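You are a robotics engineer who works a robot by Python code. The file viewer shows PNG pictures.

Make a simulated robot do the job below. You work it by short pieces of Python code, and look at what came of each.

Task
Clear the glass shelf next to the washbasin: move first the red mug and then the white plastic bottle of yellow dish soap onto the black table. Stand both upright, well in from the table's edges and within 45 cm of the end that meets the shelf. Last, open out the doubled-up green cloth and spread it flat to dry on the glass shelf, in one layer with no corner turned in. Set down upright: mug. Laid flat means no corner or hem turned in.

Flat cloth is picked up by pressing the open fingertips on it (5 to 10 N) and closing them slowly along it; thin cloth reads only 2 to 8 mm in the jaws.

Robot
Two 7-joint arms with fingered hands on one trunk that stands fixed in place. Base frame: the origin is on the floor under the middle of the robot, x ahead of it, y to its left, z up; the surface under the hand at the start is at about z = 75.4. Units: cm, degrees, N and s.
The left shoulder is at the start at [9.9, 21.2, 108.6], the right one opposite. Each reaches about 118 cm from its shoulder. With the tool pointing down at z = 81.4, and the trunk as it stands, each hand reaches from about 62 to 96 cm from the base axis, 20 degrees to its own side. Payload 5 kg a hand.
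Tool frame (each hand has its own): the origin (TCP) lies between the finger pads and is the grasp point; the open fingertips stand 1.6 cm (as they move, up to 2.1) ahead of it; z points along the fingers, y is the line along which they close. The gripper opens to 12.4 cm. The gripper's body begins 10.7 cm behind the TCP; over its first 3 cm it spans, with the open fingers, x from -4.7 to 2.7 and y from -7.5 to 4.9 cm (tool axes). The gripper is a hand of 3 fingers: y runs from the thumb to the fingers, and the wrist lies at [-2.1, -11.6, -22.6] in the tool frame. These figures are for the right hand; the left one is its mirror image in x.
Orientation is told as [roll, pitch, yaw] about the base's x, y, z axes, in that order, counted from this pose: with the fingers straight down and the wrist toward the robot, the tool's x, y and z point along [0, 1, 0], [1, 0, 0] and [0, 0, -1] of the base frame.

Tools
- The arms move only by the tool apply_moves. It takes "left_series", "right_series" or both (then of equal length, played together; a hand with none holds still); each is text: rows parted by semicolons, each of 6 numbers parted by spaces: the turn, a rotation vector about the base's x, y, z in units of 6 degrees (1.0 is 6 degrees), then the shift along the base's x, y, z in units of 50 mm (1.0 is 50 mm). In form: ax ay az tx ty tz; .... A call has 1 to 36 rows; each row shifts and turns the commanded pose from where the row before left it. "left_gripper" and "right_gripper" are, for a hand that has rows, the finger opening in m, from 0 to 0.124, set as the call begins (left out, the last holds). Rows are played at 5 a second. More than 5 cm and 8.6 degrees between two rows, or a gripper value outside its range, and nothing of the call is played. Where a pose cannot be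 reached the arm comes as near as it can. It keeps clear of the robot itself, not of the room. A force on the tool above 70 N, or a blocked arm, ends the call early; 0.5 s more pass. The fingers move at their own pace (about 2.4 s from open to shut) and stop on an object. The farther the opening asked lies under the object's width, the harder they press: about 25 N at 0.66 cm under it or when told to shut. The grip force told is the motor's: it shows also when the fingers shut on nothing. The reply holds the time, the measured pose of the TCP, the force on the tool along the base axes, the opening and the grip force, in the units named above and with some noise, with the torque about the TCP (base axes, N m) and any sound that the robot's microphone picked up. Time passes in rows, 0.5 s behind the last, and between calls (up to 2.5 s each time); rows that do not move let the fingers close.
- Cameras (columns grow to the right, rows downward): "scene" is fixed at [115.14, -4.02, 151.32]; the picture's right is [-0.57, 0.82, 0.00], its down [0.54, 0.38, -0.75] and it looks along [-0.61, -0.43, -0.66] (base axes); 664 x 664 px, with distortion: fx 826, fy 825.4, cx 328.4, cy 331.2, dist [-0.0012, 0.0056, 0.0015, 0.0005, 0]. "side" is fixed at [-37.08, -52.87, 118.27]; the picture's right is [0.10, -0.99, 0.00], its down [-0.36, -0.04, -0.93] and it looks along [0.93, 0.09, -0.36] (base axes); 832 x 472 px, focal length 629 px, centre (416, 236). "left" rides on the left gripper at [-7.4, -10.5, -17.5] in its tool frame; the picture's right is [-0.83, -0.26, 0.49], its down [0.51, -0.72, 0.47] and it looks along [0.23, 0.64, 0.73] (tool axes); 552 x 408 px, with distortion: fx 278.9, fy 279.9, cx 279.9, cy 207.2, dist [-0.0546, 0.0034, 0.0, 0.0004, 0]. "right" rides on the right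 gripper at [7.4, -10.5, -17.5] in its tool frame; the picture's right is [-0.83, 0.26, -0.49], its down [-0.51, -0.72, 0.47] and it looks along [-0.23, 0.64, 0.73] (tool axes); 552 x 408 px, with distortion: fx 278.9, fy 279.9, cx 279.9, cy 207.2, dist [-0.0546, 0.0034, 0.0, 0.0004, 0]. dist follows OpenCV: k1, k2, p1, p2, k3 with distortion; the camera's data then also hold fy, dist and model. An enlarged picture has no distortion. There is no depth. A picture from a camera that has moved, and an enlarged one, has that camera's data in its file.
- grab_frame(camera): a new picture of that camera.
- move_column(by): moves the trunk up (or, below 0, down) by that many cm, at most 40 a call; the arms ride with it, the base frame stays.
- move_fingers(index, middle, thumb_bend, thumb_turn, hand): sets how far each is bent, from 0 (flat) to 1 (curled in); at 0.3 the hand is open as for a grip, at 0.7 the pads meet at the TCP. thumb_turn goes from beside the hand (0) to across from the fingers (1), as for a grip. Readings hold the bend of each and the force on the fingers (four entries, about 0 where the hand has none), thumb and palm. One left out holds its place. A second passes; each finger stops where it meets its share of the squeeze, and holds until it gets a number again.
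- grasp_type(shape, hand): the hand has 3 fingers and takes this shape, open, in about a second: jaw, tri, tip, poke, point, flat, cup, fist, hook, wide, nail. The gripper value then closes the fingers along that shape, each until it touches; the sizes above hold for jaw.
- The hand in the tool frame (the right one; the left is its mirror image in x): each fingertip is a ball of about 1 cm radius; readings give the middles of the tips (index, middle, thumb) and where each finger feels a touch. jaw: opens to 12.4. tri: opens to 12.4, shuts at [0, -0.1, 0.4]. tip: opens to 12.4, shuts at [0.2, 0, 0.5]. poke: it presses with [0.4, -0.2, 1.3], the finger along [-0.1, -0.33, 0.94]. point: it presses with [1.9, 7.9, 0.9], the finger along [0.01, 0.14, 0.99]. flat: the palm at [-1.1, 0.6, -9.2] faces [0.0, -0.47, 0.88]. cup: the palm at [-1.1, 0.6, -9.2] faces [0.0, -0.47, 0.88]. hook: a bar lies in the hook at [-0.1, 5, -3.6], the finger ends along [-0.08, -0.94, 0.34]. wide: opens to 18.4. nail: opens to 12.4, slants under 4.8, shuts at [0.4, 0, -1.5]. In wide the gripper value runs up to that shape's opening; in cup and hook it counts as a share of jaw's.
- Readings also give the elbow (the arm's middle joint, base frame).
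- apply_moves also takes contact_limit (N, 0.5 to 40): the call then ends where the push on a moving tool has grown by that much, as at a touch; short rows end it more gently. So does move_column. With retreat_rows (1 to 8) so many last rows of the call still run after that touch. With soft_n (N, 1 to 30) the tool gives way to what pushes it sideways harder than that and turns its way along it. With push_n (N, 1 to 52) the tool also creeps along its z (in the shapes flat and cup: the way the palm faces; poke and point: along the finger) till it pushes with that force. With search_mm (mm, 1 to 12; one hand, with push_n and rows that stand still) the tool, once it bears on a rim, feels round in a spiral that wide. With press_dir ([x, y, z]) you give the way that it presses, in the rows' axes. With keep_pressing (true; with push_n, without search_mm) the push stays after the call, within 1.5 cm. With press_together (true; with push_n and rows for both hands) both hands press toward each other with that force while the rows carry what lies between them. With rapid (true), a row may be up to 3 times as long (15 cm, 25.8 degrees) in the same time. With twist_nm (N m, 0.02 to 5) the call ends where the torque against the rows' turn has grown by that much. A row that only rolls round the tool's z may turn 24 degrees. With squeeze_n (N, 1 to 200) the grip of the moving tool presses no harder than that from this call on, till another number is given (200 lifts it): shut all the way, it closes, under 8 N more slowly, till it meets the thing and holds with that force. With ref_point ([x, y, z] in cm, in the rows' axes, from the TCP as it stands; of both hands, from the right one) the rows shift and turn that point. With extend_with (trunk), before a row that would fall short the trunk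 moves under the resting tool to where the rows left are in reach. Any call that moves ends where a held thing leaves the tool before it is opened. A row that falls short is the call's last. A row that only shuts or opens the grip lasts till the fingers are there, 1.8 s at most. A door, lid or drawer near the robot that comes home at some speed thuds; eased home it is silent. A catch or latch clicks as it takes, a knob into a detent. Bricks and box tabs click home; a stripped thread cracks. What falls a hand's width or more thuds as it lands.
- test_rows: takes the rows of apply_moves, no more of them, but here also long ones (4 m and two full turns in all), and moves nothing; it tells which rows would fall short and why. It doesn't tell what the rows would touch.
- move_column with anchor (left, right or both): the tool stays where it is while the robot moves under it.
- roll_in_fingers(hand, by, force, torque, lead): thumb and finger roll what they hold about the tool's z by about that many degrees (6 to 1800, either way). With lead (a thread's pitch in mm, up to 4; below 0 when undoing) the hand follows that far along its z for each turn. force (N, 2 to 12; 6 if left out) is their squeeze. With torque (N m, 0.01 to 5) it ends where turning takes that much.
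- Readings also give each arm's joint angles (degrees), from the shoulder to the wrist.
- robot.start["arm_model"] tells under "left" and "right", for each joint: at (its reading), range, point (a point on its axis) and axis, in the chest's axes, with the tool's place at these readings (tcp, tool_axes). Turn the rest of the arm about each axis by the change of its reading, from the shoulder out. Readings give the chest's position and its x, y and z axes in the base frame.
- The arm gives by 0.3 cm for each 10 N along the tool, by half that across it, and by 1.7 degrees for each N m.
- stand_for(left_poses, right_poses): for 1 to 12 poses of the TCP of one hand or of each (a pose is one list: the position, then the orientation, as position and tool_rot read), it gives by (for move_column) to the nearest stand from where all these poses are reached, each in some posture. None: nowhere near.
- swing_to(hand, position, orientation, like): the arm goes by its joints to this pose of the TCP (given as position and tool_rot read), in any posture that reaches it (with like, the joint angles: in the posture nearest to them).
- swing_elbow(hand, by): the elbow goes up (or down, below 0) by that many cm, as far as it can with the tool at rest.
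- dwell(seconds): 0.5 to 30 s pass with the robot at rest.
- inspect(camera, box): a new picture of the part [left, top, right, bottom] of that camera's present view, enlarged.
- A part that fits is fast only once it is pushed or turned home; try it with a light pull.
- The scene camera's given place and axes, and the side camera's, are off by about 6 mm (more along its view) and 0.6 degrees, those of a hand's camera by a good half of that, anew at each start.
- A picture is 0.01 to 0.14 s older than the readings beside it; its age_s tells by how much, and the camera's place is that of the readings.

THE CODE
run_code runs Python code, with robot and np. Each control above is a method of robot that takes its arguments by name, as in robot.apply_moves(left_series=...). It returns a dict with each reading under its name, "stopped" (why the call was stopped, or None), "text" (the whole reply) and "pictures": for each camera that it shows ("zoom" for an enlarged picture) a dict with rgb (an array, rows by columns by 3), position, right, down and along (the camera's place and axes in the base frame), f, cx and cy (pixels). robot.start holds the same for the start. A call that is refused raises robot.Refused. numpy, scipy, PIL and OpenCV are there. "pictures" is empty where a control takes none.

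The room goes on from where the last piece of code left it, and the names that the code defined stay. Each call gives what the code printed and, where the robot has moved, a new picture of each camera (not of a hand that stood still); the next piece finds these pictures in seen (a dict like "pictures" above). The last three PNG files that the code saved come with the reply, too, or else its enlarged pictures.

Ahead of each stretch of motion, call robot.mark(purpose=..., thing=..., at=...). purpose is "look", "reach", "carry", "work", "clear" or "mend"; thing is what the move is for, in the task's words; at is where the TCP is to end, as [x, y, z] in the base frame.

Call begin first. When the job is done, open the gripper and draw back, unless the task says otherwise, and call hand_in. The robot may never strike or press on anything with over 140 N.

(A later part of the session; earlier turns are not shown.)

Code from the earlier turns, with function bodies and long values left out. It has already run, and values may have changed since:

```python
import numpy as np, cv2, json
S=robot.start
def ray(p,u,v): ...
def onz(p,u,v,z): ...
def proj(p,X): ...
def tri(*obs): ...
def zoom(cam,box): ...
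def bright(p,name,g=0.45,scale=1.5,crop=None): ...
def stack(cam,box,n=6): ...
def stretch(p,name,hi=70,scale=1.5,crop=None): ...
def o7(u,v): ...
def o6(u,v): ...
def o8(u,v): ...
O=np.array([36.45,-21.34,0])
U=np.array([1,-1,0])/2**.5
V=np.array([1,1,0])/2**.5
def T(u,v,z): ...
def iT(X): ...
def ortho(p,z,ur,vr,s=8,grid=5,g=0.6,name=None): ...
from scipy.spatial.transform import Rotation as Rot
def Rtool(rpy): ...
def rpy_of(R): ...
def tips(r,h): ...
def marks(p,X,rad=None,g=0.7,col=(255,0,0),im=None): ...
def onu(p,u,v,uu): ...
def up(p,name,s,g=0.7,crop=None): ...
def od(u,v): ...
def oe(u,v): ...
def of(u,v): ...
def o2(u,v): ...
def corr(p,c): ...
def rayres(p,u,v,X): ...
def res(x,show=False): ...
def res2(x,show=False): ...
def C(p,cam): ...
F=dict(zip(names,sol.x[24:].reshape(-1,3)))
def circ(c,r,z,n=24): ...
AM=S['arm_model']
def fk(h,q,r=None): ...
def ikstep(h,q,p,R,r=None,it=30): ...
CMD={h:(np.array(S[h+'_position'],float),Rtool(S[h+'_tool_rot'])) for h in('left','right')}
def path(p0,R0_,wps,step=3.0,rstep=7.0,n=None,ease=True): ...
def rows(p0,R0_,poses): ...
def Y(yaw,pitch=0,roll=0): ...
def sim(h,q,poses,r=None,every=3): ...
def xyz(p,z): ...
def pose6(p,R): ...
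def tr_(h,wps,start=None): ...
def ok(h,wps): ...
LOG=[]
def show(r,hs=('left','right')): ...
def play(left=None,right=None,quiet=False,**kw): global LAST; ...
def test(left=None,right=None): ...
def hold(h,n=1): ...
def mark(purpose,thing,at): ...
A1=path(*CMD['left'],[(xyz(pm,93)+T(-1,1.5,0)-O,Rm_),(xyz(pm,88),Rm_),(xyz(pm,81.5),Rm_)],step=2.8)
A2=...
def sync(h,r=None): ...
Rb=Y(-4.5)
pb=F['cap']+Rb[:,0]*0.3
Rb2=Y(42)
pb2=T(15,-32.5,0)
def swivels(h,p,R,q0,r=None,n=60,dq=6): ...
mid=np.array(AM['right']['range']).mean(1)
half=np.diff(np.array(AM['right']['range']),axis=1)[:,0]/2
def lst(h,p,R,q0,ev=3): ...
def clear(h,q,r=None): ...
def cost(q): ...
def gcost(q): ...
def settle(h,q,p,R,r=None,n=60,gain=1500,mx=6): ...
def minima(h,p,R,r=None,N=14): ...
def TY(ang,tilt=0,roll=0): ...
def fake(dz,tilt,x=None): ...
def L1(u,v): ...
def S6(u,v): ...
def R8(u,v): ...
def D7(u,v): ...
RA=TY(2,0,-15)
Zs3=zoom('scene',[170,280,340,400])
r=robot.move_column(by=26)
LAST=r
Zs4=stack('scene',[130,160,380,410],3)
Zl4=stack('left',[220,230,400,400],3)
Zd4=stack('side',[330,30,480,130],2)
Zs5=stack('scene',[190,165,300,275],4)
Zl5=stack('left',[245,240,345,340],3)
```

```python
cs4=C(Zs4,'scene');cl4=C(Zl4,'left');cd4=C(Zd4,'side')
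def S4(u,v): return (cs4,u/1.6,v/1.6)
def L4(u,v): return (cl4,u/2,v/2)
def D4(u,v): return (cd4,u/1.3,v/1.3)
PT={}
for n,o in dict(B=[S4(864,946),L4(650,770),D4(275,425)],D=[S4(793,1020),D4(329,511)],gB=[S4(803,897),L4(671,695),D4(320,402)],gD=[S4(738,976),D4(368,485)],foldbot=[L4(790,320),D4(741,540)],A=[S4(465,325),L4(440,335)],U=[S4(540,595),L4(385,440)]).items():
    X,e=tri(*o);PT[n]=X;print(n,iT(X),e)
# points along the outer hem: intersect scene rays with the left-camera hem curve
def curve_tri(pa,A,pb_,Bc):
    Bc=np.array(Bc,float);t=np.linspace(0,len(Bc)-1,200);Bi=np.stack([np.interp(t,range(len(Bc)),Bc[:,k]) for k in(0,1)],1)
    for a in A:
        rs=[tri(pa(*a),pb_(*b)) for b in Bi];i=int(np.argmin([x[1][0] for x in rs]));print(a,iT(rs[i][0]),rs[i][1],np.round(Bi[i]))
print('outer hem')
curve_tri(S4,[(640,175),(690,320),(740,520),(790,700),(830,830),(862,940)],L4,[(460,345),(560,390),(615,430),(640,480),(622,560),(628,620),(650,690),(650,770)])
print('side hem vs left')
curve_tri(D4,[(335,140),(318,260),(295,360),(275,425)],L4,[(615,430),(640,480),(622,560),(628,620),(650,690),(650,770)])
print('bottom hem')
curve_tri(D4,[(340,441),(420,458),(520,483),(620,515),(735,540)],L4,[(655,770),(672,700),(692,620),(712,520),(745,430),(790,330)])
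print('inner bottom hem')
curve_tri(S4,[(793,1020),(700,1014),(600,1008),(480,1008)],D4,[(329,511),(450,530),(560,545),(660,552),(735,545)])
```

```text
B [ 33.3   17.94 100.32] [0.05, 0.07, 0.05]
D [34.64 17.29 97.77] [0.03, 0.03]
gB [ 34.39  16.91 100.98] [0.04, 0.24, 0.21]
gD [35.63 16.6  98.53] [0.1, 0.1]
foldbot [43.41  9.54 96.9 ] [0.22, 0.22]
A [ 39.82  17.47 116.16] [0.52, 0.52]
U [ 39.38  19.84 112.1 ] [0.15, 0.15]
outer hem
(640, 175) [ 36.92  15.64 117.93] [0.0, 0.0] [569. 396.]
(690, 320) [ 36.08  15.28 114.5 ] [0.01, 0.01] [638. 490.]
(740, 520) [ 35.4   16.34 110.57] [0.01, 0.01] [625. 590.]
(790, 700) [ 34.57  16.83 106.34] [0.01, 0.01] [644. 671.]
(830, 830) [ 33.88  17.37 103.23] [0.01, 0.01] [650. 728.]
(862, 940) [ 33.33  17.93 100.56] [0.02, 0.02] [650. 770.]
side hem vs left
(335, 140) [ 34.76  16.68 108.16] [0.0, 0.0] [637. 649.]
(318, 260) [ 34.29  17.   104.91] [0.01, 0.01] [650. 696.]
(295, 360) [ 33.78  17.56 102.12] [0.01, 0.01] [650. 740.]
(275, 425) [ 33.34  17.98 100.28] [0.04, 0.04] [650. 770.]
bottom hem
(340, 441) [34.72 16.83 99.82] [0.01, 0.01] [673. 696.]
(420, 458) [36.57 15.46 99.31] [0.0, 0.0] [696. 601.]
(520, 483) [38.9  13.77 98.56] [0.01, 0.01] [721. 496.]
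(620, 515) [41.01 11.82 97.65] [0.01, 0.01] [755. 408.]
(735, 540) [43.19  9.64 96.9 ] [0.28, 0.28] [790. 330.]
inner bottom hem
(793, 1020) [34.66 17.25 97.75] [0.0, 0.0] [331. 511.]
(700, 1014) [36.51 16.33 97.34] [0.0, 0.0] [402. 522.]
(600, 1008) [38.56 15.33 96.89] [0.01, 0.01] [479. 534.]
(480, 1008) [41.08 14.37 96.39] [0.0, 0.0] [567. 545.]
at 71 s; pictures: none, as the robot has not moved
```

```python
def W(d): d=np.array(d,float); return d[0]*U+d[1]*V+np.array([0,0,d[2]])
def nrm(a): return a/np.linalg.norm(a)
def frame(y,z): z=nrm(z);y=nrm(y-z*(y@z));return np.stack([np.cross(y,z),y,z],1)
e1=nrm(W([0.2,-0.18,0.96]));e2=nrm(W([0.77,-0.6,-0.2]));nn=nrm(np.cross(e2,e1))
pl=CMD['left'][0]
for ang in(30,45,60,75):
    Rz=Rot.from_euler('z',ang,degrees=True).as_matrix()
    Bp=pl+Rz@(PT['B']-pl);Rg=frame(Rz@nn,Rz@e2)
    print('left turn',ang,iT(Bp));minima('right',Bp,Rg,N=6)
    tr_('left',[(pl,Rz@CMD['left'][1])])
q0=[10,30,0,112,-10,-60,60]
for tilt in(20,35,50):
  for hd,ro in((0,0),(0,20),(20,0),(-15,15)):
    s=''
    for p in(T(52,2,104),T(43,2,92),T(29.5,2,78)):
        q,e=settle('right',q0,p,TY(hd,tilt,ro));s+=' | %s %s e%.2f'%(np.round(iT(fk('right',q)[2][3])),'%.1f %s'%clear('right',q),e)
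    print(tilt,hd,ro,s)
```

```text
left turn 30 [ 33.94  13.96 100.32]
every row is in reach
left fingertips at the last pose, as now bent (base frame): [[78.3, -39.0, 119.3], [78.0, -35.3, 126.2], [76.3, -38.1, 119.5]]
left turn 45 [ 35.    12.23 100.32]
    [ 27.   1.  -9.  98. -76. -90. 152.] elb [-13.25 -13.54  89.93] cost 2.44 (np.float64(8.9), 'table')
every row is in reach
left fingertips at the last pose, as now bent (base frame): [[78.5, -38.7, 119.3], [77.2, -35.3, 126.2], [76.3, -38.4, 119.5]]
left turn 60 [ 36.48  10.83 100.32]
    [ 20.   6.  -6. 107. -65. -75. 146.] elb [-14.28 -20.11  88.71] cost 2.00 (np.float64(8.7), 'table')
every row is in reach
left fingertips at the last pose, as now bent (base frame): [[78.6, -38.4, 119.3], [76.5, -35.4, 126.2], [76.4, -38.7, 119.5]]
left turn 75 [ 38.26   9.86 100.32]
    [ 15.   8.   1. 112. -51. -57. 137.] elb [-15.65 -24.55  88.3 ] cost 1.63 (np.float64(8.3), 'mug')
every row is in reach
left fingertips at the last pose, as now bent (base frame): [[78.6, -38.2, 119.3], [75.8, -35.8, 126.2], [76.5, -39.0, 119.5]]
20 0 0  | [ 12. -36. 107.] 3.6 bottle e0.00 | [  0. -35.  96.] 1.2 bottle e0.00 | [-12. -38.  91.] 3.9 mug e0.00
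20 0 20  | [  9. -40. 105.] 3.0 bottle e0.00 | [ -2. -40.  96.] 0.0 bottle e0.00 | [-15. -42.  92.] 3.2 mug e0.00
20 20 0  | [ 14. -45. 116.] 7.4 wall e0.00 | [  6. -46. 105.] 4.5 bottle e0.00 | [ -8. -46.  96.] 1.2 bottle e0.00
20 -15 15  | [  6. -27.  98.] -1.4 bottle e0.00 | [ -4. -30.  92.] 4.9 bottle e0.00 | [-16. -35.  90.] 5.1 mug e0.00
35 0 0  | [  4. -31.  97.] -1.5 bottle e0.00 | [ -5. -34.  93.] 3.4 bottle e0.00 | [-15. -38.  91.] 3.9 table e0.00
35 0 20  | [  2. -33.  96.] -0.0 bottle e0.00 | [ -8. -36.  92.] 2.5 bottle e0.00 | [-18. -40.  91.] 3.4 table e0.00
35 20 0  | [  7. -42. 103.] 3.5 bottle e0.00 | [ -3. -43.  97.] -1.0 bottle e0.00 | [-15. -45.  93.] 1.9 mug e0.00
35 -15 15  | [  1. -24.  94.] 2.9 bottle e0.00 | [ -8. -29.  91.] 4.1 mug e0.00 | [-18. -34.  89.] 3.8 shelf e0.00
50 0 0  | [ -0. -31.  94.] 1.7 bottle e0.00 | [ -8. -35.  92.] 1.6 mug e0.00 | [-15. -39.  91.] 1.5 table e0.00
50 0 20  | [ -3. -30.  93.] 3.2 bottle e0.00 | [-11. -35.  91.] 1.2 mug e0.00 | [-16. -40.  91.] 0.5 table e0.00
50 20 0  | [ -0. -39.  97.] 0.1 bottle e0.00 | [-10. -40.  92.] -0.0 bottle e0.00 | [-13. -47.  95.] 1.1 mug e0.00
50 -15 15  | [ -2. -24.  93.] 4.8 bottle e0.00 | [ -9. -29.  90.] 2.3 mug e0.00 | [-17. -33.  89.] 1.1 table e0.00
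at 71 s; pictures: scene, side
```

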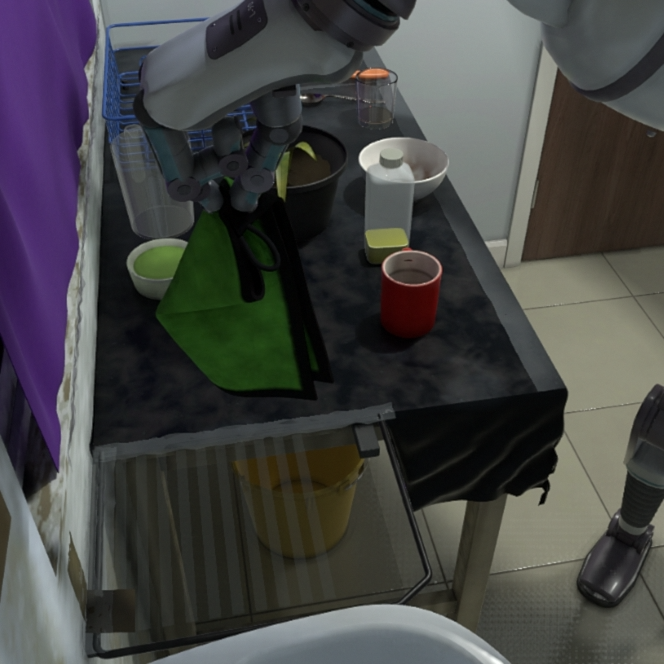

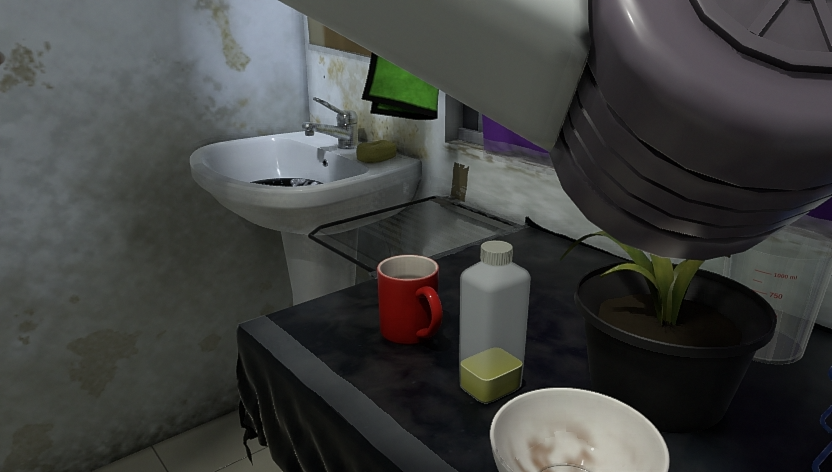

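```python
for i,r_ in enumerate(LOG): print(i,r_['t'],r_['left_joint angles'],r_['right_joint angles'])
def PR(r,h): return (np.array(r[h+'_position'],float),Rtool(r[h+'_tool_rot']))
pmx=F['mug']-Y(-38)[:,0]*0.2
DATA=[]
def add(h,q0,poses,q1,r): DATA.append((h,np.array(q0,float),poses,np.array(q1,float),r))
J_=lambda i,h: LOG[i][h+'_joint angles']
add('left',S['left_joint angles'],A1,J_(0,'left'),LOG[0])
add('left',J_(1,'left'),A2,J_(2,'left'),LOG[2])
add('left',J_(5,'left'),path(*PR(LOG[5],'left'),[PR(LOG[6],'left')],step=2.5),J_(6,'left'),LOG[6])
Lx=path(*PR(LOG[6],'left'),[(T(14,2,92),Y(-55))],n=12);add('left',J_(6,'left'),Lx+[Lx[-1]]*8,J_(7,'left'),LOG[7])
add('right',J_(6,'right'),path(*PR(LOG[6],'right'),[(xyz(pb,99)+T(0,-2,0)-O,Rb),(xyz(pb,94),Rb),(xyz(pb,86.8),Rb)],step=2.8),J_(7,'right'),LOG[7])
Rx=path(xyz(pb,86.8),Rb,[(xyz(pb,91.5)+T(-0.4,-0.8,0)-O,Rb),(T(35,-4,97.5),Y(12)),(T(24,-25,98.5),Y(34)),(xyz(pb2,94)+T(0.6,-0.1,0)-O,Rb2),(xyz(pb2,87.7),Rb2)],step=2.8)
add('right',J_(8,'right'),Rx[:15]+[PR(LOG[9],'right')],J_(9,'right'),LOG[9])
add('right',[-45.3,42.0,107.6,129.9,127.4,-85.9,-44.6],path(xyz(pb2,99.5),Rb2,[(xyz(pb2,87.6),Rb2)],step=2.2),J_(10,'right'),LOG[10])
add('right',J_(12,'right'),path(*PR(LOG[12],'right'),[PR(LOG[13],'right')],step=2.8),J_(13,'right'),LOG[13])
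add('left',J_(13,'left'),path(*PR(LOG[13],'left'),[(T(29,-7,87),TY(-3,0,-10)),(T(36.1,-12.5,80.3),RA)],step=2.6),J_(14,'left'),LOG[14])
add('left',J_(17,'left'),path(*PR(LOG[17],'left'),[(T(36.5,-9.5,82),RA),(T(39,3,91),TY(0,0,-15)),(T(41,17,94),TY(0,0,-15))],step=2.0),J_(18,'left'),LOG[18])
# fast kinematics
def rod(a,t):
    K=np.array([[0,-a[2],a[1]],[a[2],0,-a[0]],[-a[1],a[0],0]]);return np.eye(3)+np.sin(t)*K+(1-np.cos(t))*K@K
_M={h:dict(a=[nrm(np.array(a,float)) for a in AM[h]['axis']],p=np.array(AM[h]['point'],float),at=np.array(AM[h]['at']),tcp=np.array(AM[h]['tcp']),R=np.array(AM[h]['tool_axes']).T) for h in AM}
def fk(h,q,r=None):
    r=r or LAST;m=_M[h];Rm=np.array(r['chest axes']).T;t=np.array(r['chest position'],float);pts=np.empty((7,3));ax=np.empty((7,3));d=np.radians(np.array(q)-m['at'])
    for i in range(7):
        p=m['p'][i];pts[i]=Rm@p+t;ax[i]=Rm@m['a'][i];Rm=Rm@rod(m['a'][i],d[i]);t=pts[i]-Rm@p
    return Rm@m['tcp']+t,Rm@m['R'],pts,ax
def track(h,q,poses,k,pw,r=None,wl=0,mx=8,out=None):
    q=np.array(q,float);rg=np.array(AM[h]['range'])
    for p,R in poses:
        for it in range(3):
            P,Rc,pts,ax=fk(h,q,r);E=R@Rc.T
            e=np.r_[(p-P)/30,0.5*np.array([E[2,1]-E[1,2],E[0,2]-E[2,0],E[1,0]-E[0,1]])]
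            J=np.r_[np.cross(ax,P-pts).T/30,ax.T];x=(q-mid)/half
            w=1/(1+wl*np.abs(x)**4);Jw=J*w
            Pi=w[:,None]*(Jw.T@np.linalg.inv(Jw@Jw.T+1e-4*np.eye(6)))
            dq=np.degrees(Pi@e)
            if it==0:
                g=-k*np.sign(x)*np.abs(x)**pw*(100/half);dn=g-Pi@(J@g);m_=np.abs(dn).max()
                dq=dq+dn*min(1,mx/max(m_,1e-9))
            q=np.clip(q+dq,rg[:,0],rg[:,1])
        if out is not None: out.append(q)
    return q
resu=[]
for pw in(1,3,5,7,11):
    for k in(0,5,15,40,100):
        if k==0 and pw>1: continue
        er=[fk(h,track(h,q0,ps,k,pw,r_),r_)[2][3][2]-fk(h,q1,r_)[2][3][2] for h,q0,ps,q1,r_ in DATA]
        print(pw,k,np.round(er),round(float(np.sqrt(np.mean(np.square(er)))),1))
```

```text
0 4.5 [120.8, -6.8, -90.1, 85.8, 52.9, -69.8, 60.5] [67.2, 117.5, -27.2, 110.2, 109.4, -51.4, 8.0]
1 6.2 [120.9, -6.8, -90.1, 85.8, 52.9, -69.8, 60.4] [67.2, 117.5, -27.2, 110.2, 109.4, -51.4, 8.0]
2 10.6 [121.1, -15.9, -92.2, 109.2, 51.5, -74.9, 67.5] [67.3, 117.5, -27.1, 110.2, 109.5, -51.4, 8.0]
3 12.0 [118.3, -15.7, -92.3, 109.1, 49.6, -75.8, 66.5] [67.0, 117.4, -27.4, 110.3, 109.1, -51.1, 8.1]
4 13.0 [118.3, -15.6, -92.3, 109.1, 49.8, -75.7, 66.3] [67.0, 117.4, -27.4, 110.3, 109.1, -51.1, 8.1]
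5 15.4 [118.3, -15.5, -92.3, 109.2, 49.6, -75.7, 66.3] [67.0, 117.4, -27.4, 110.3, 109.1, -51.1, 8.1]
6 16.7 [125.9, -16.0, -87.8, 109.4, 57.1, -76.4, 66.7] [67.0, 117.3, -27.5, 110.3, 109.0, -51.0, 8.1]
7 21.1 [130.4, 6.2, -86.2, 120.0, 63.2, -73.1, 64.0] [-8.8, 132.3, 24.2, 100.4, 80.1, -32.5, 59.1]
8 22.8 [130.4, 6.2, -86.2, 120.0, 63.2, -73.1, 64.0] [-8.8, 132.3, 24.2, 100.4, 80.1, -32.4, 59.1]
9 26.9 [130.5, 6.2, -86.1, 120.0, 63.3, -73.2, 63.9] [32.9, 68.3, 35.7, 123.3, 81.3, -90.8, 8.4]
10 34.8 [130.3, 6.2, -86.3, 120.0, 63.1, -73.1, 64.0] [-42.6, 37.7, 89.6, 132.6, 116.9, -77.9, -52.1]
11 36.6 [130.3, 6.2, -86.2, 120.0, 63.1, -73.1, 63.9] [-42.3, 37.5, 88.3, 132.5, 116.0, -77.3, -52.6]
12 38.2 [130.3, 6.2, -86.2, 120.0, 63.1, -73.1, 63.9] [-42.3, 37.6, 88.3, 132.5, 116.0, -77.3, -52.6]
13 39.8 [130.2, 6.2, -86.4, 120.0, 62.9, -73.1, 64.0] [-44.2, 42.5, 107.3, 129.7, 127.0, -87.1, -43.9]
14 47.6 [116.3, -19.0, -91.1, 79.5, 54.8, -59.4, 67.8] [-45.1, 42.3, 107.5, 129.8, 127.4, -86.4, -44.3]
15 48.8 [114.7, -20.1, -93.1, 78.1, 53.0, -57.9, 68.8] [-45.1, 42.3, 107.4, 129.8, 127.3, -86.4, -44.3]
16 50.3 [114.3, -20.1, -93.3, 78.1, 52.4, -57.4, 68.9] [-45.1, 42.3, 107.4, 129.8, 127.3, -86.4, -44.3]
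17 52.9 [114.1, -17.5, -92.8, 79.1, 53.1, -56.9, 67.2] [-45.1, 42.3, 107.4, 129.8, 127.3, -86.4, -44.3]
18 58.1 [127.2, -2.2, -83.9, 69.2, 83.1, -57.6, 33.1] [-45.1, 42.3, 107.6, 129.7, 127.4, -86.5, -44.3]
1 0 [-12.   0.  -3.  -3.   5.  31.   0.   0.   0.  -3.] 10.7
1 5 [-13. -10.  -5. -10.  -1.  -0.  -6.  -4.  -6.  -9.] 7.5
1 15 [-14. -17.  -9. -14.  -3.   0. -14. -11. -12. -12.] 11.6
1 40 [-16. -19. -15. -15.  -4.   1. -18. -17. -15. -12.] 14.4
1 100 [-17. -20. -18. -15.  -4.   2. -18. -19. -16. -12.] 15.4
3 5 [-7. -2. -3. -4. -1.  1. -3. -2. -1. -5.] 3.4
3 15 [-3. -3. -3. -4. -5.  4. -8. -6. -3. -6.] 4.8
3 40 [ -4.  -3.  -4.  -4.  -8.   6. -10.  -9.  -5.  -6.] 6.1
3 100 [ -4.  -3.  -3.  -4. -30.   6. -10.  -9.  -5.  -6.] 11.2
5 5 [-7. -0. -2. -2.  0.  0. -2. -1. -0. -3.] 2.8
5 15 [-2. -0. -2. -2. -4.  3. -5. -4. -1. -4.] 3.1
5 40 [-1. -0. -2. -2. -7.  6. -8. -6. -2. -4.] 4.7
5 100 [-2. -1. -1. -2. -9.  7. -8. -7. -2. -4.] 5.2
7 5 [-8.  0. -2. -2.  2. -1. -2. -1.  0. -3.] 2.9
7 15 [-2.  0. -2. -2. -2.  2. -4. -3. -0. -3.] 2.3
7 40 [ 1.  1. -2. -2. -5.  5. -6. -5. -1. -3.] 3.6
7 100 [ 0.  0. -1. -2. -9.  8. -7. -5. -1. -2.] 4.6
11 5 [-9.  0. -3. -2.  3. -2. -1. -0.  0. -3.] 3.4
11 15 [-5.  0. -2. -2.  1. -1. -2. -1.  0. -2.] 2.2
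11 40 [ 0.  1. -2. -1. -2.  2. -4. -3.  0. -2.] 2.1
11 100 [ 2.  1. -2. -1. -5.  4. -6. -4.  0. -1.] 3.2
at 71 s; pictures: none, as the robot has not moved
```

```python
mark('work','green cloth',CMD['left'][0])
r=play(left=hold('left',4),left_gripper=0.0,squeeze_n=2.5)
print(iT(tips(r,'left')))
Zs6=stack('scene',[130,160,380,410],2);up(Zs6,'a.png',1.5,0.42)
```

```text
t 72.0 stopped: None
  left uvz [ 40.91  17.01 119.65] rot [-14.6, 0.5, -44.8] F [-0.3, 0.2, -0.7] w 0.77 gf 3.1 ff [0.1, 0.0, 0.1, 0.0, 0.0, 0.0] 
     q [90.2, -12.6, -54.6, 52.1, 61.1, -71.9, 14.7] elb [-12.78  28.92 127.48]
  # left joints allow a turn about the tool's z of: [40.0, -60.0]
  # stops so far: 1
[[ 42.13  16.6  119.25]
 [ 40.57  19.86 125.8 ]
 [ 39.65  16.93 119.38]]
at 74 s; pictures: scene, side, a.png
```

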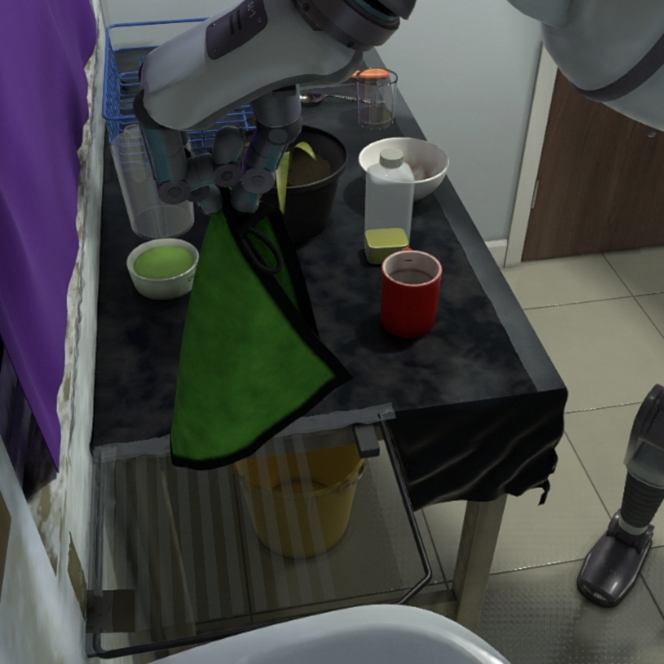

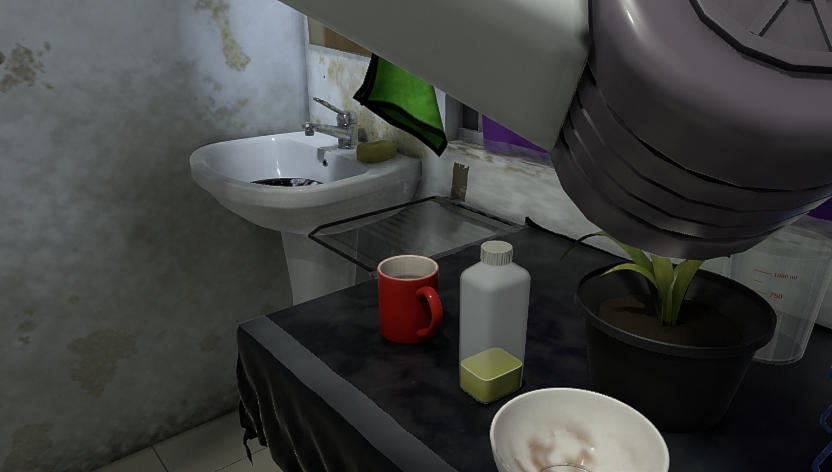

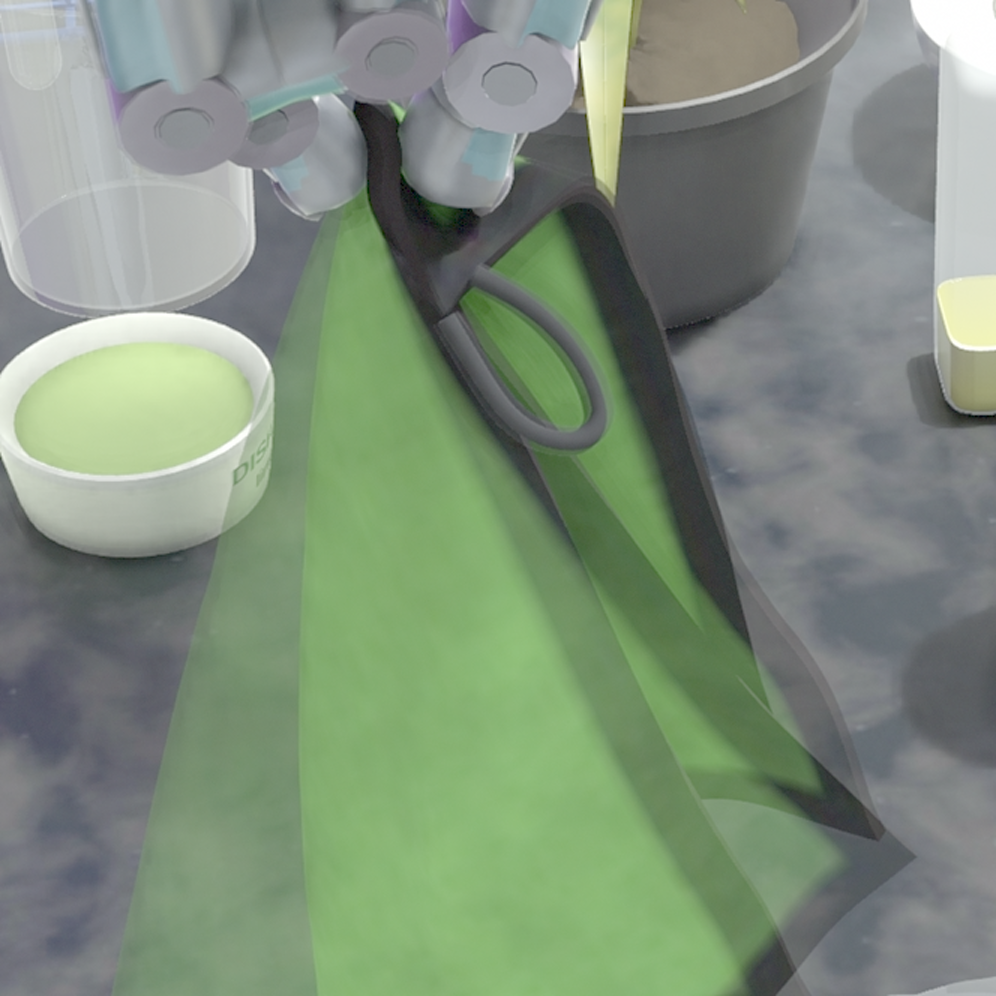

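```python
r=play(left=hold('left',5),left_gripper=0.0,squeeze_n=12)
r=robot.dwell(seconds=3);LAST=r
a=zoom('scene',[110,170,420,490]);b=zoom('scene',[110,170,420,490])
print(np.abs(a['rgb'].astype(float)-b['rgb']).mean())
Zs7=b;up(Zs7,'a.png',1.6,0.42)
Zl7=zoom('left',[200,220,420,408]);up(Zl7,'b.png',2,0.4)
Zd7=zoom('side',[320,30,490,180]);up(Zd7,'c.png',1.3,0.5)
```

```text
t 78.2 stopped: None
  left uvz [ 40.91  17.01 119.65] rot [-14.6, 0.5, -44.8] F [0.7, -0.7, -0.2] w 0.8 gf 12.2 ff [0.1, 0.0, 0.0, 0.0, 0.0, 0.0] 
     q [90.2, -12.6, -54.6, 52.1, 61.1, -71.8, 14.7] elb [-12.78  28.92 127.48]
  # left joints allow a turn about the tool's z of: [40.0, -60.0]
  # stops so far: 1
1.1750979822906082
at 86 s; pictures: scene, side, a.png, b.png, c.png
```

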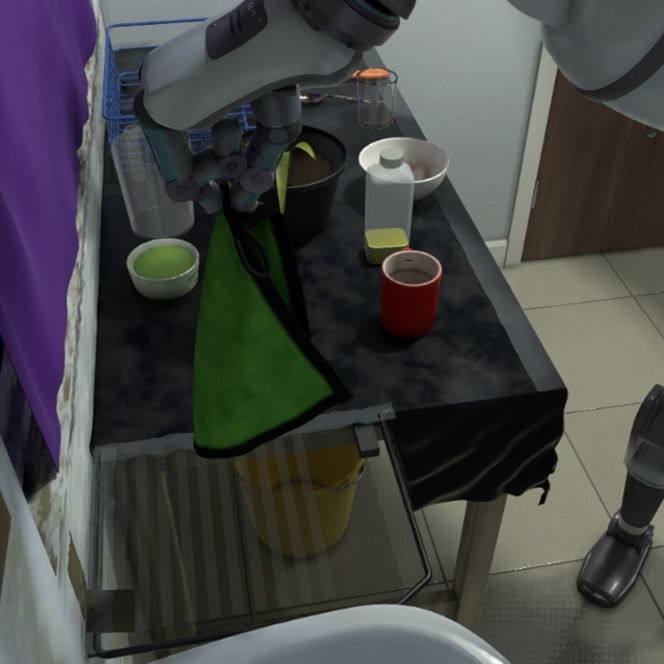

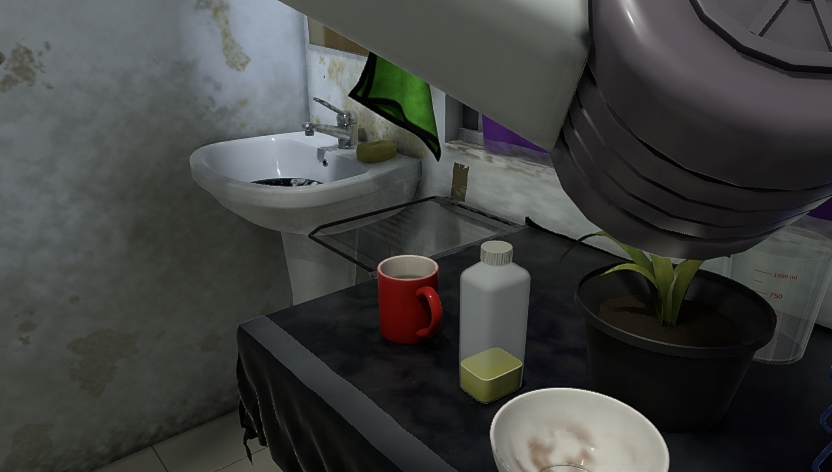

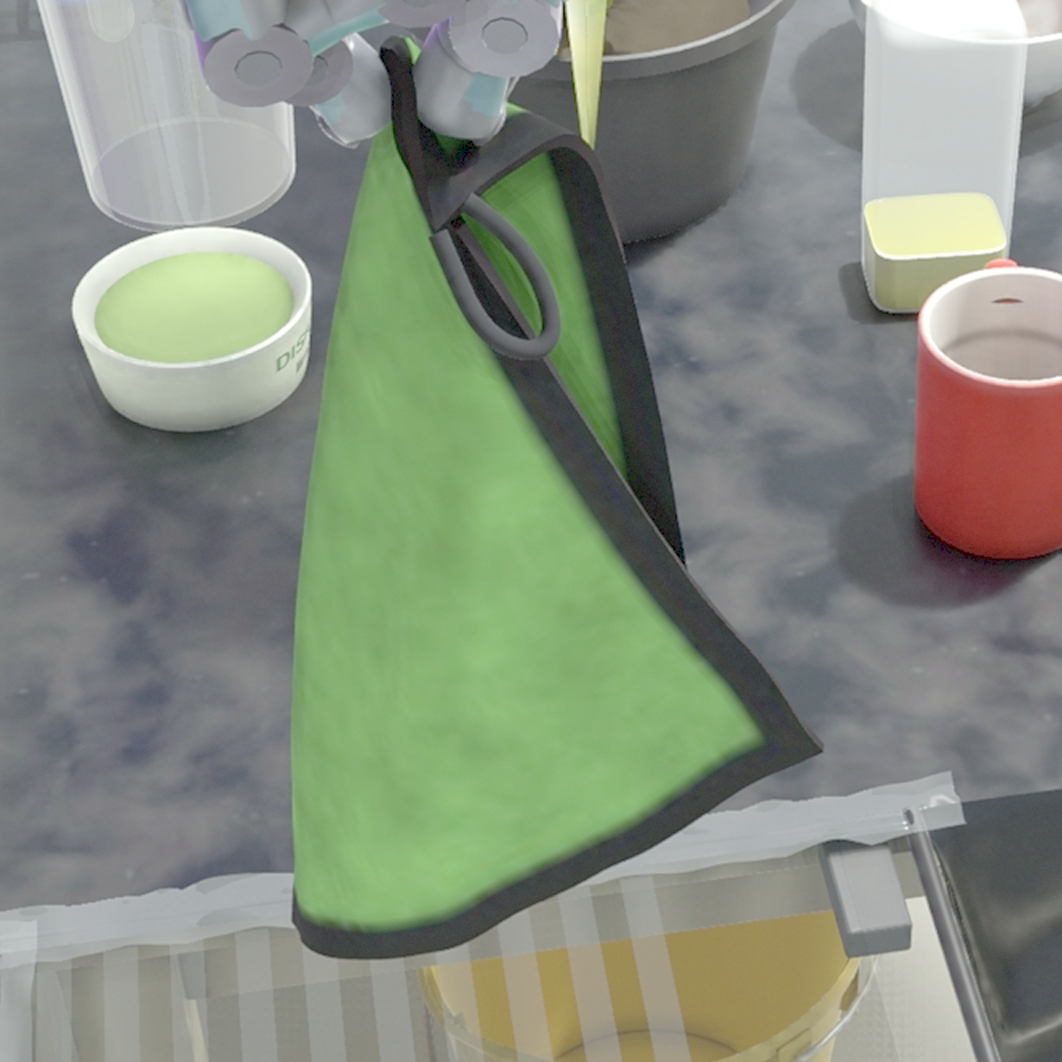

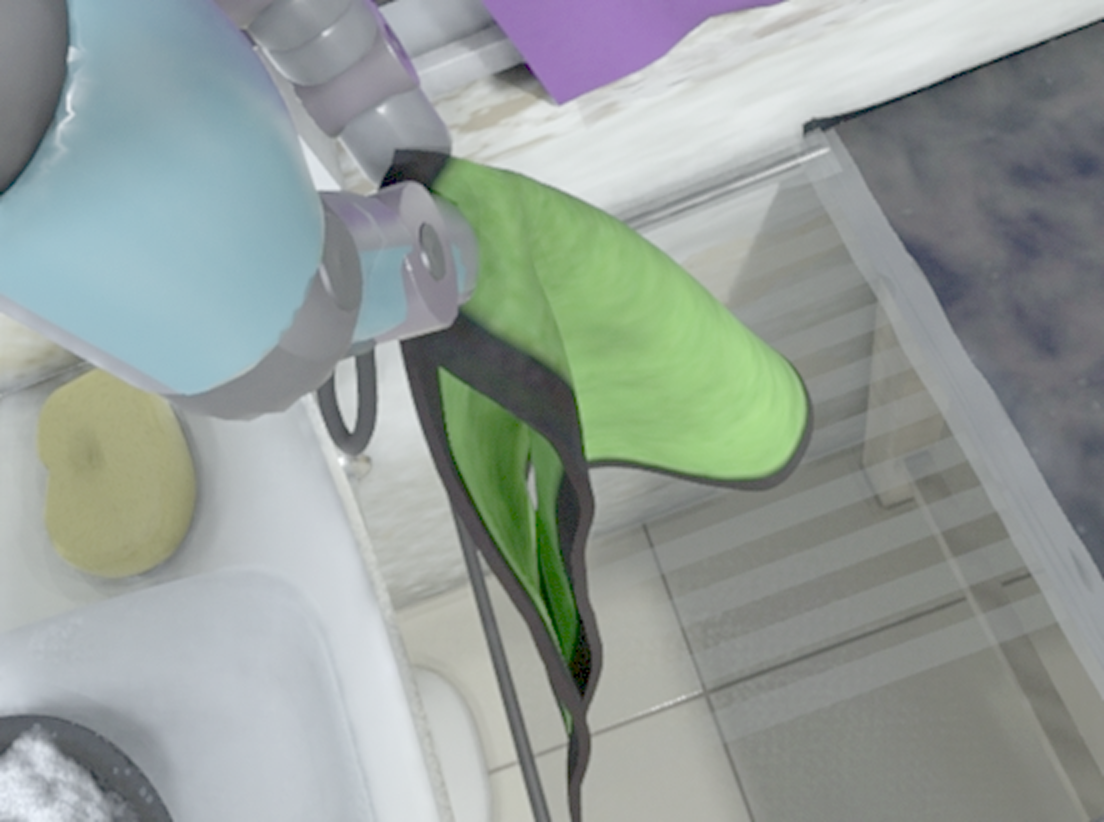

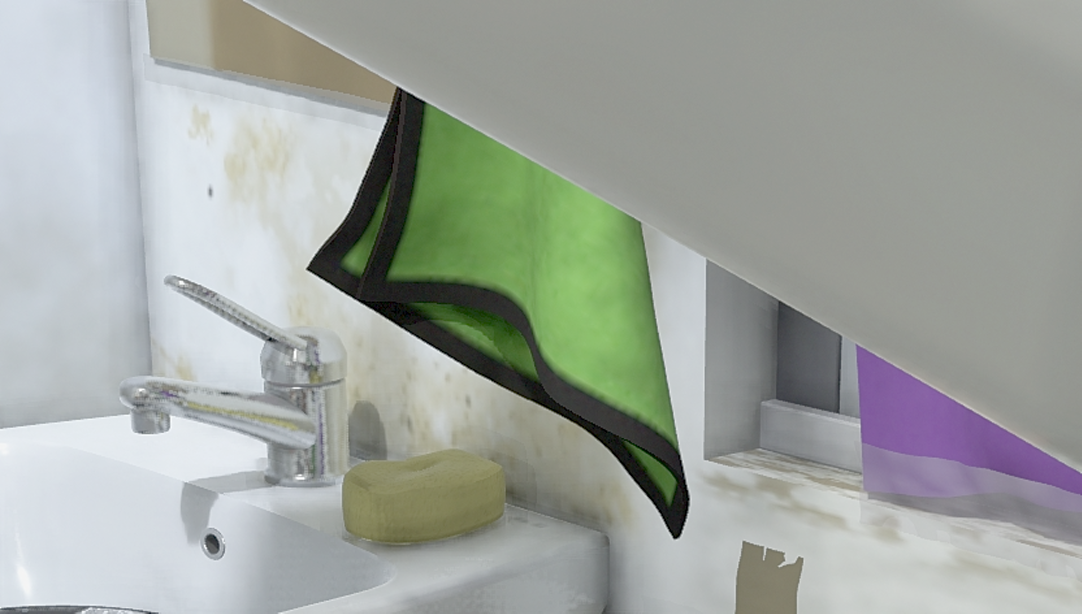

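```python
Zl8=stack('left',[285,320,360,408],2);up(Zl8,'a.png',2,0.35)
Zd8=stack('side',[340,50,420,125],2);up(Zd8,'b.png',1.4,0.4)
cs7=C(Zs7,'scene');cl7=C(Zl7,'left');cd7=C(Zd7,'side')
def S7(u,v): return (cs7,u/1.6,v/1.6)
def L7(u,v): return (cl7,u/2,v/2)
def D7b(u,v): return (cd7,u/1.3,v/1.3)
X,e=tri(S7(823,748),D7b(307,267));print('C',iT(X),e);PT['C']=X
print('AB hem, scene vs side')
curve_tri(S7,[(660,430),(672,500),(684,560)],D7b,[(408,50),(403,92),(394,170),(380,235),(358,297)])
print('AB hem, scene vs left')
curve_tri(S7,[(597,160),(620,250),(645,350),(672,500),(684,560)],L7,[(530,430),(555,460),(565,500),(562,560),(578,620),(580,670),(578,720)])
print('AB hem side vs left')
curve_tri(D7b,[(403,92),(394,170),(380,235),(358,297)],L7,[(565,500),(562,560),(580,620),(590,670),(578,740)])
print('AC hem')
curve_tri(D7b,[(397,92),(380,145),(360,195),(335,235),(307,267)],S7,[(560,390),(625,480),(690,575),(760,665),(823,748)])
print('CD hem')
curve_tri(D7b,[(307,267),(360,302),(420,340),(490,378),(560,415)],S7,[(823,748),(740,793),(640,850),(540,905),(440,950),(350,957)])
```

```text
C [ 31.97  20.23 100.86] [0.06, 0.06]
AB hem, scene vs side
(660, 430) [ 35.63  17.52 109.77] [0.0, 0.0] [408.  51.]
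(672, 500) [ 35.4   17.74 107.71] [0.0, 0.0] [402. 102.]
(684, 560) [ 35.17  17.9  105.84] [0.0, 0.0] [397. 147.]
AB hem, scene vs left
(597, 160) [ 36.75  16.43 116.92] [0.0, 0.0] [538. 439.]
(620, 250) [ 36.32  16.52 114.45] [0.0, 0.0] [564. 495.]
(645, 350) [ 35.89  17.16 111.96] [0.01, 0.01] [562. 552.]
(672, 500) [ 35.42  17.74 107.72] [0.01, 0.01] [576. 613.]
(684, 560) [ 35.19  18.06 105.98] [0.0, 0.0] [579. 639.]
AB hem side vs left
(403, 92) [ 35.41  17.65 108.11] [0.0, 0.0] [577. 611.]
(394, 170) [ 35.13  18.09 104.88] [0.0, 0.0] [585. 647.]
(380, 235) [ 34.69  18.65 102.12] [0.0, 0.0] [588. 684.]
(358, 297) [34.05 19.56 99.41] [0.01, 0.01] [580. 729.]
AC hem
(397, 92) [ 35.99  18.9  108.  ] [0.01, 0.01] [655. 524.]
(380, 145) [ 34.99  18.89 105.86] [0.01, 0.01] [698. 585.]
(360, 195) [ 33.93  18.93 103.86] [0.01, 0.01] [740. 639.]
(335, 235) [ 32.91  19.48 102.2 ] [0.0, 0.0] [784. 696.]
(307, 267) [ 31.97  20.23 100.86] [0.06, 0.06] [823. 748.]
CD hem
(307, 267) [ 31.97  20.23 100.86] [0.06, 0.06] [823. 748.]
(360, 302) [34.33 19.86 99.12] [0.01, 0.01] [732. 798.]
(420, 340) [37.48 19.81 97.1 ] [0.0, 0.0] [614. 864.]
(490, 378) [41.26 19.65 94.93] [0.01, 0.01] [476. 934.]
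(560, 415) [44.25 18.25 93.03] [0.01, 0.01] [366. 956.]
at 92 s; pictures: a.png, b.png
```

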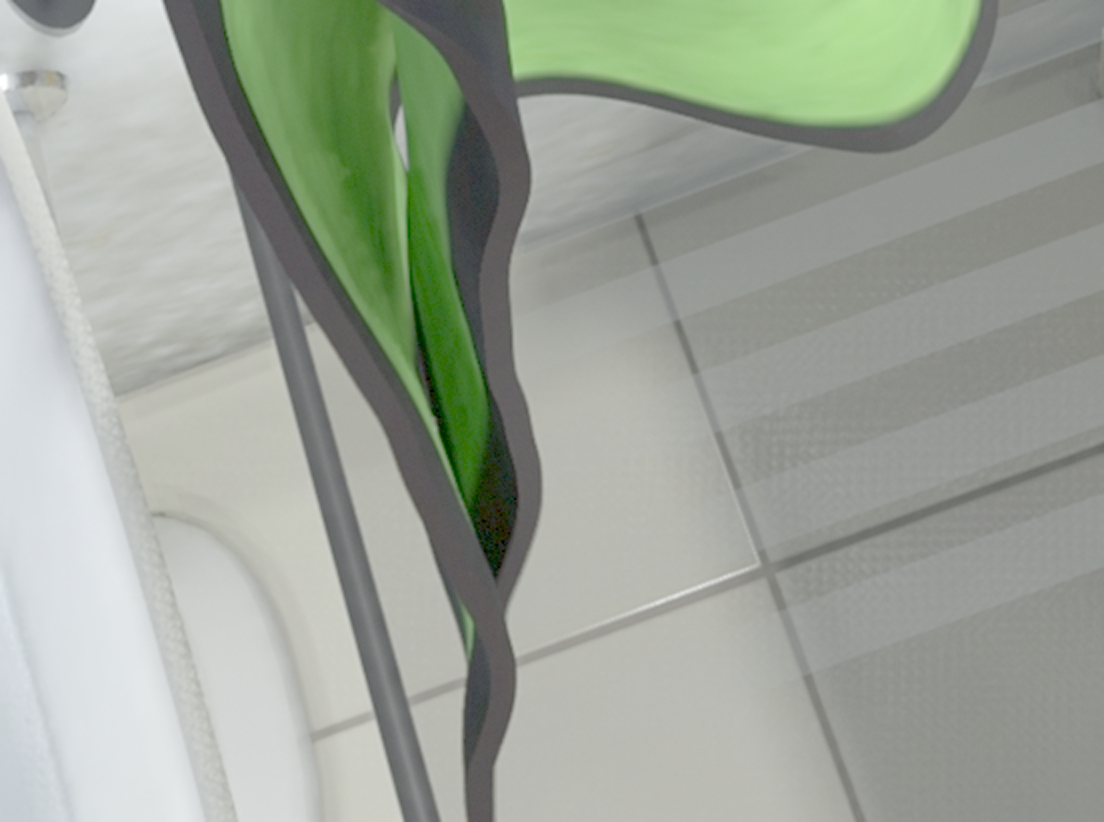

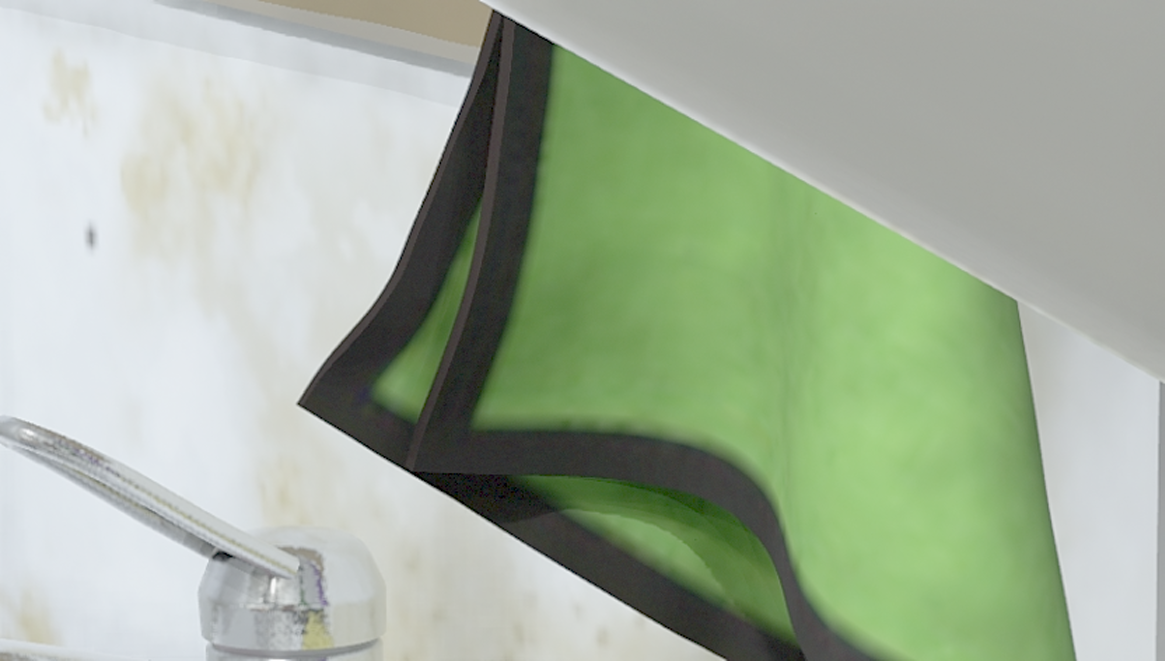

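```python
def HS(hd,pitch=0,roll=0):
    """right hand in handshake posture: z along heading (table frame), pitched down by pitch, fingers on the right"""
    a=np.radians(hd);b=np.radians(pitch)
    z=W([np.cos(a)*np.cos(b),np.sin(a)*np.cos(b),-np.sin(b)]);y=W([np.sin(a),-np.cos(a),0])
    return frame(y,z)@Rot.from_euler('z',roll,degrees=True).as_matrix()
def run(h,q,poses,r=None,ev=0):
    out=[];track(h,q,poses,25,9,r,out=out)
    cl=[clear(h,x,r) for x in out];er=max(np.linalg.norm(fk(h,x,r)[0]-p[0]) for x,p in zip(out,poses))
    if ev:
        for i in list(range(0,len(out),ev))+[len(out)-1]: print('     ',i,np.round(out[i]),np.round(iT(fk(h,out[i],r)[2][3])),'%.1f %s'%cl[i])
    return out[-1],min(cl),er
Rg=HS(20,0);pg=T(37,13,112)
Q=swivels('right',pg,Rg,[20,6,-6,107,-65,-75,146])
for q in Q[::3]: print(np.round(q),np.round(iT(fk('right',q)[2][3])),clear('right',q))
for q0 in Q[::6]:
  print('start',np.round(q0))
  for hd,tilt,ro in((0,35,10),(10,25,10),(-10,45,15),(20,15,0)):
    Rl=TY(hd,tilt,ro)
    s1=path(pg,Rg,[(T(36,14,100.5),Rg)],step=1.5)
    s2=path(*s1[-1],[(T(42,5,104),Rot.from_matrix([Rg,Rl]).mean().as_matrix()),(T(53,2.5,106),Rl)],step=2)
    s3=path(*s2[-1],[(T(53,2.5,102),Rl),(T(30,2.5,78),Rl)],step=1.5)
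    q,c1,e1_=run('right',q0,s1);q2,c2_,e2_=run('right',q,s2);q3,c3,e3=run('right',q2,s3)
    print('   ',(hd,tilt,ro),'%.1f %s'%c1,'| %.1f %s'%c2_,np.round(iT(fk('right',q2)[2][3])),'| %.1f %s'%c3,np.round(iT(fk('right',q3)[2][3])),'err %.1f'%max(e1_,e2_,e3))
```

```text
[ 28. -21.  14. 109. -89. -48. 142.] [-25.  -2.  93.] (np.float64(17.3), 'table')
[ 26. -11.   5. 109. -82. -58. 143.] [-20.  -8.  91.] (np.float64(14.3), 'table')
[ 26.  -1.  -3. 109. -76. -69. 146.] [-15. -13.  90.] (np.float64(9.6), 'table')
[ 27.   9. -11. 109. -70. -79. 149.] [ -9. -18.  91.] (np.float64(6.7), 'table')
[ 30.  19. -20. 109. -64. -89. 153.] [ -2. -22.  93.] (np.float64(5.9), 'mug')
[ 34.  27. -29. 109. -57. -98. 158.] [  3. -25.  96.] (np.float64(0.4), 'bottle')
[  39.   35.  -39.  109.  -50. -105.  164.] [  8. -27. 100.] (np.float64(-1.3), 'bottle')
[  46.   40.  -49.  109.  -42. -111.  170.] [ 13. -28. 105.] (np.float64(1.9), 'bottle')
start [ 28. -21.  14. 109. -89. -48. 142.]
    (0, 35, 10) 8.9 table | -1.2 bottle [  7. -35. 101.] | -1.1 bottle [-16. -39.  91.] err 0.0
    (10, 25, 10) 8.9 table | 2.3 bottle [ 11. -41. 108.] | -2.4 bottle [ -9. -45.  95.] err 0.0
    (-10, 45, 15) 8.9 table | 0.3 bottle [  2. -28.  95.] | -0.6 mug [-19. -34.  89.] err 0.0
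    (20, 15, 0) 8.9 table | 2.6 bottle [ 15. -41. 114.] | -1.1 bottle [ -0. -47. 101.] err 0.0
start [ 26.  -1.  -3. 109. -76. -69. 146.]
    (0, 35, 10) 8.6 table | -0.8 bottle [  7. -36. 101.] | -0.8 bottle [-14. -40.  91.] err 0.0
    (10, 25, 10) 8.6 table | 2.3 bottle [ 12. -42. 109.] | -2.3 bottle [ -8. -45.  96.] err 0.0
    (-10, 45, 15) 8.6 table | -0.5 bottle [  3. -29.  96.] | -0.8 mug [-18. -34.  89.] err 0.0
    (20, 15, 0) 8.6 table | 2.6 bottle [ 15. -42. 114.] | -0.9 bottle [  0. -47. 101.] err 0.0
start [ 30.  19. -20. 109. -64. -89. 153.]
    (0, 35, 10) 6.3 table | 0.6 bottle [  9. -38. 104.] | -1.4 bottle [-10. -42.  93.] err 0.0
    (10, 25, 10) 6.3 table | 2.4 bottle [ 13. -43. 112.] | -2.1 bottle [ -5. -47.  98.] err 0.0
    (-10, 45, 15) 6.3 table | -2.0 bottle [  5. -32.  98.] | -1.9 bottle [-15. -36.  90.] err 0.0
    (20, 15, 0) 6.3 table | 2.5 bottle [ 15. -43. 116.] | -0.4 bottle [  3. -47. 103.] err 0.0
start [  39.   35.  -39.  109.  -50. -105.  164.]
    (0, 35, 10) -1.4 bottle | 1.7 bottle [ 11. -40. 106.] | -1.8 bottle [ -7. -43.  95.] err 0.0
    (10, 25, 10) -1.4 bottle | 2.4 bottle [ 13. -44. 114.] | -1.8 bottle [ -2. -47. 100.] err 0.0
    (-10, 45, 15) -1.4 bottle | -1.6 bottle [  7. -34. 100.] | -1.7 bottle [-12. -37.  91.] err 0.0
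    (20, 15, 0) -1.4 bottle | 2.5 bottle [ 16. -43. 117.] | -0.2 bottle [  4. -48. 105.] err 0.0
at 92 s; pictures: none, as the robot has not moved
```

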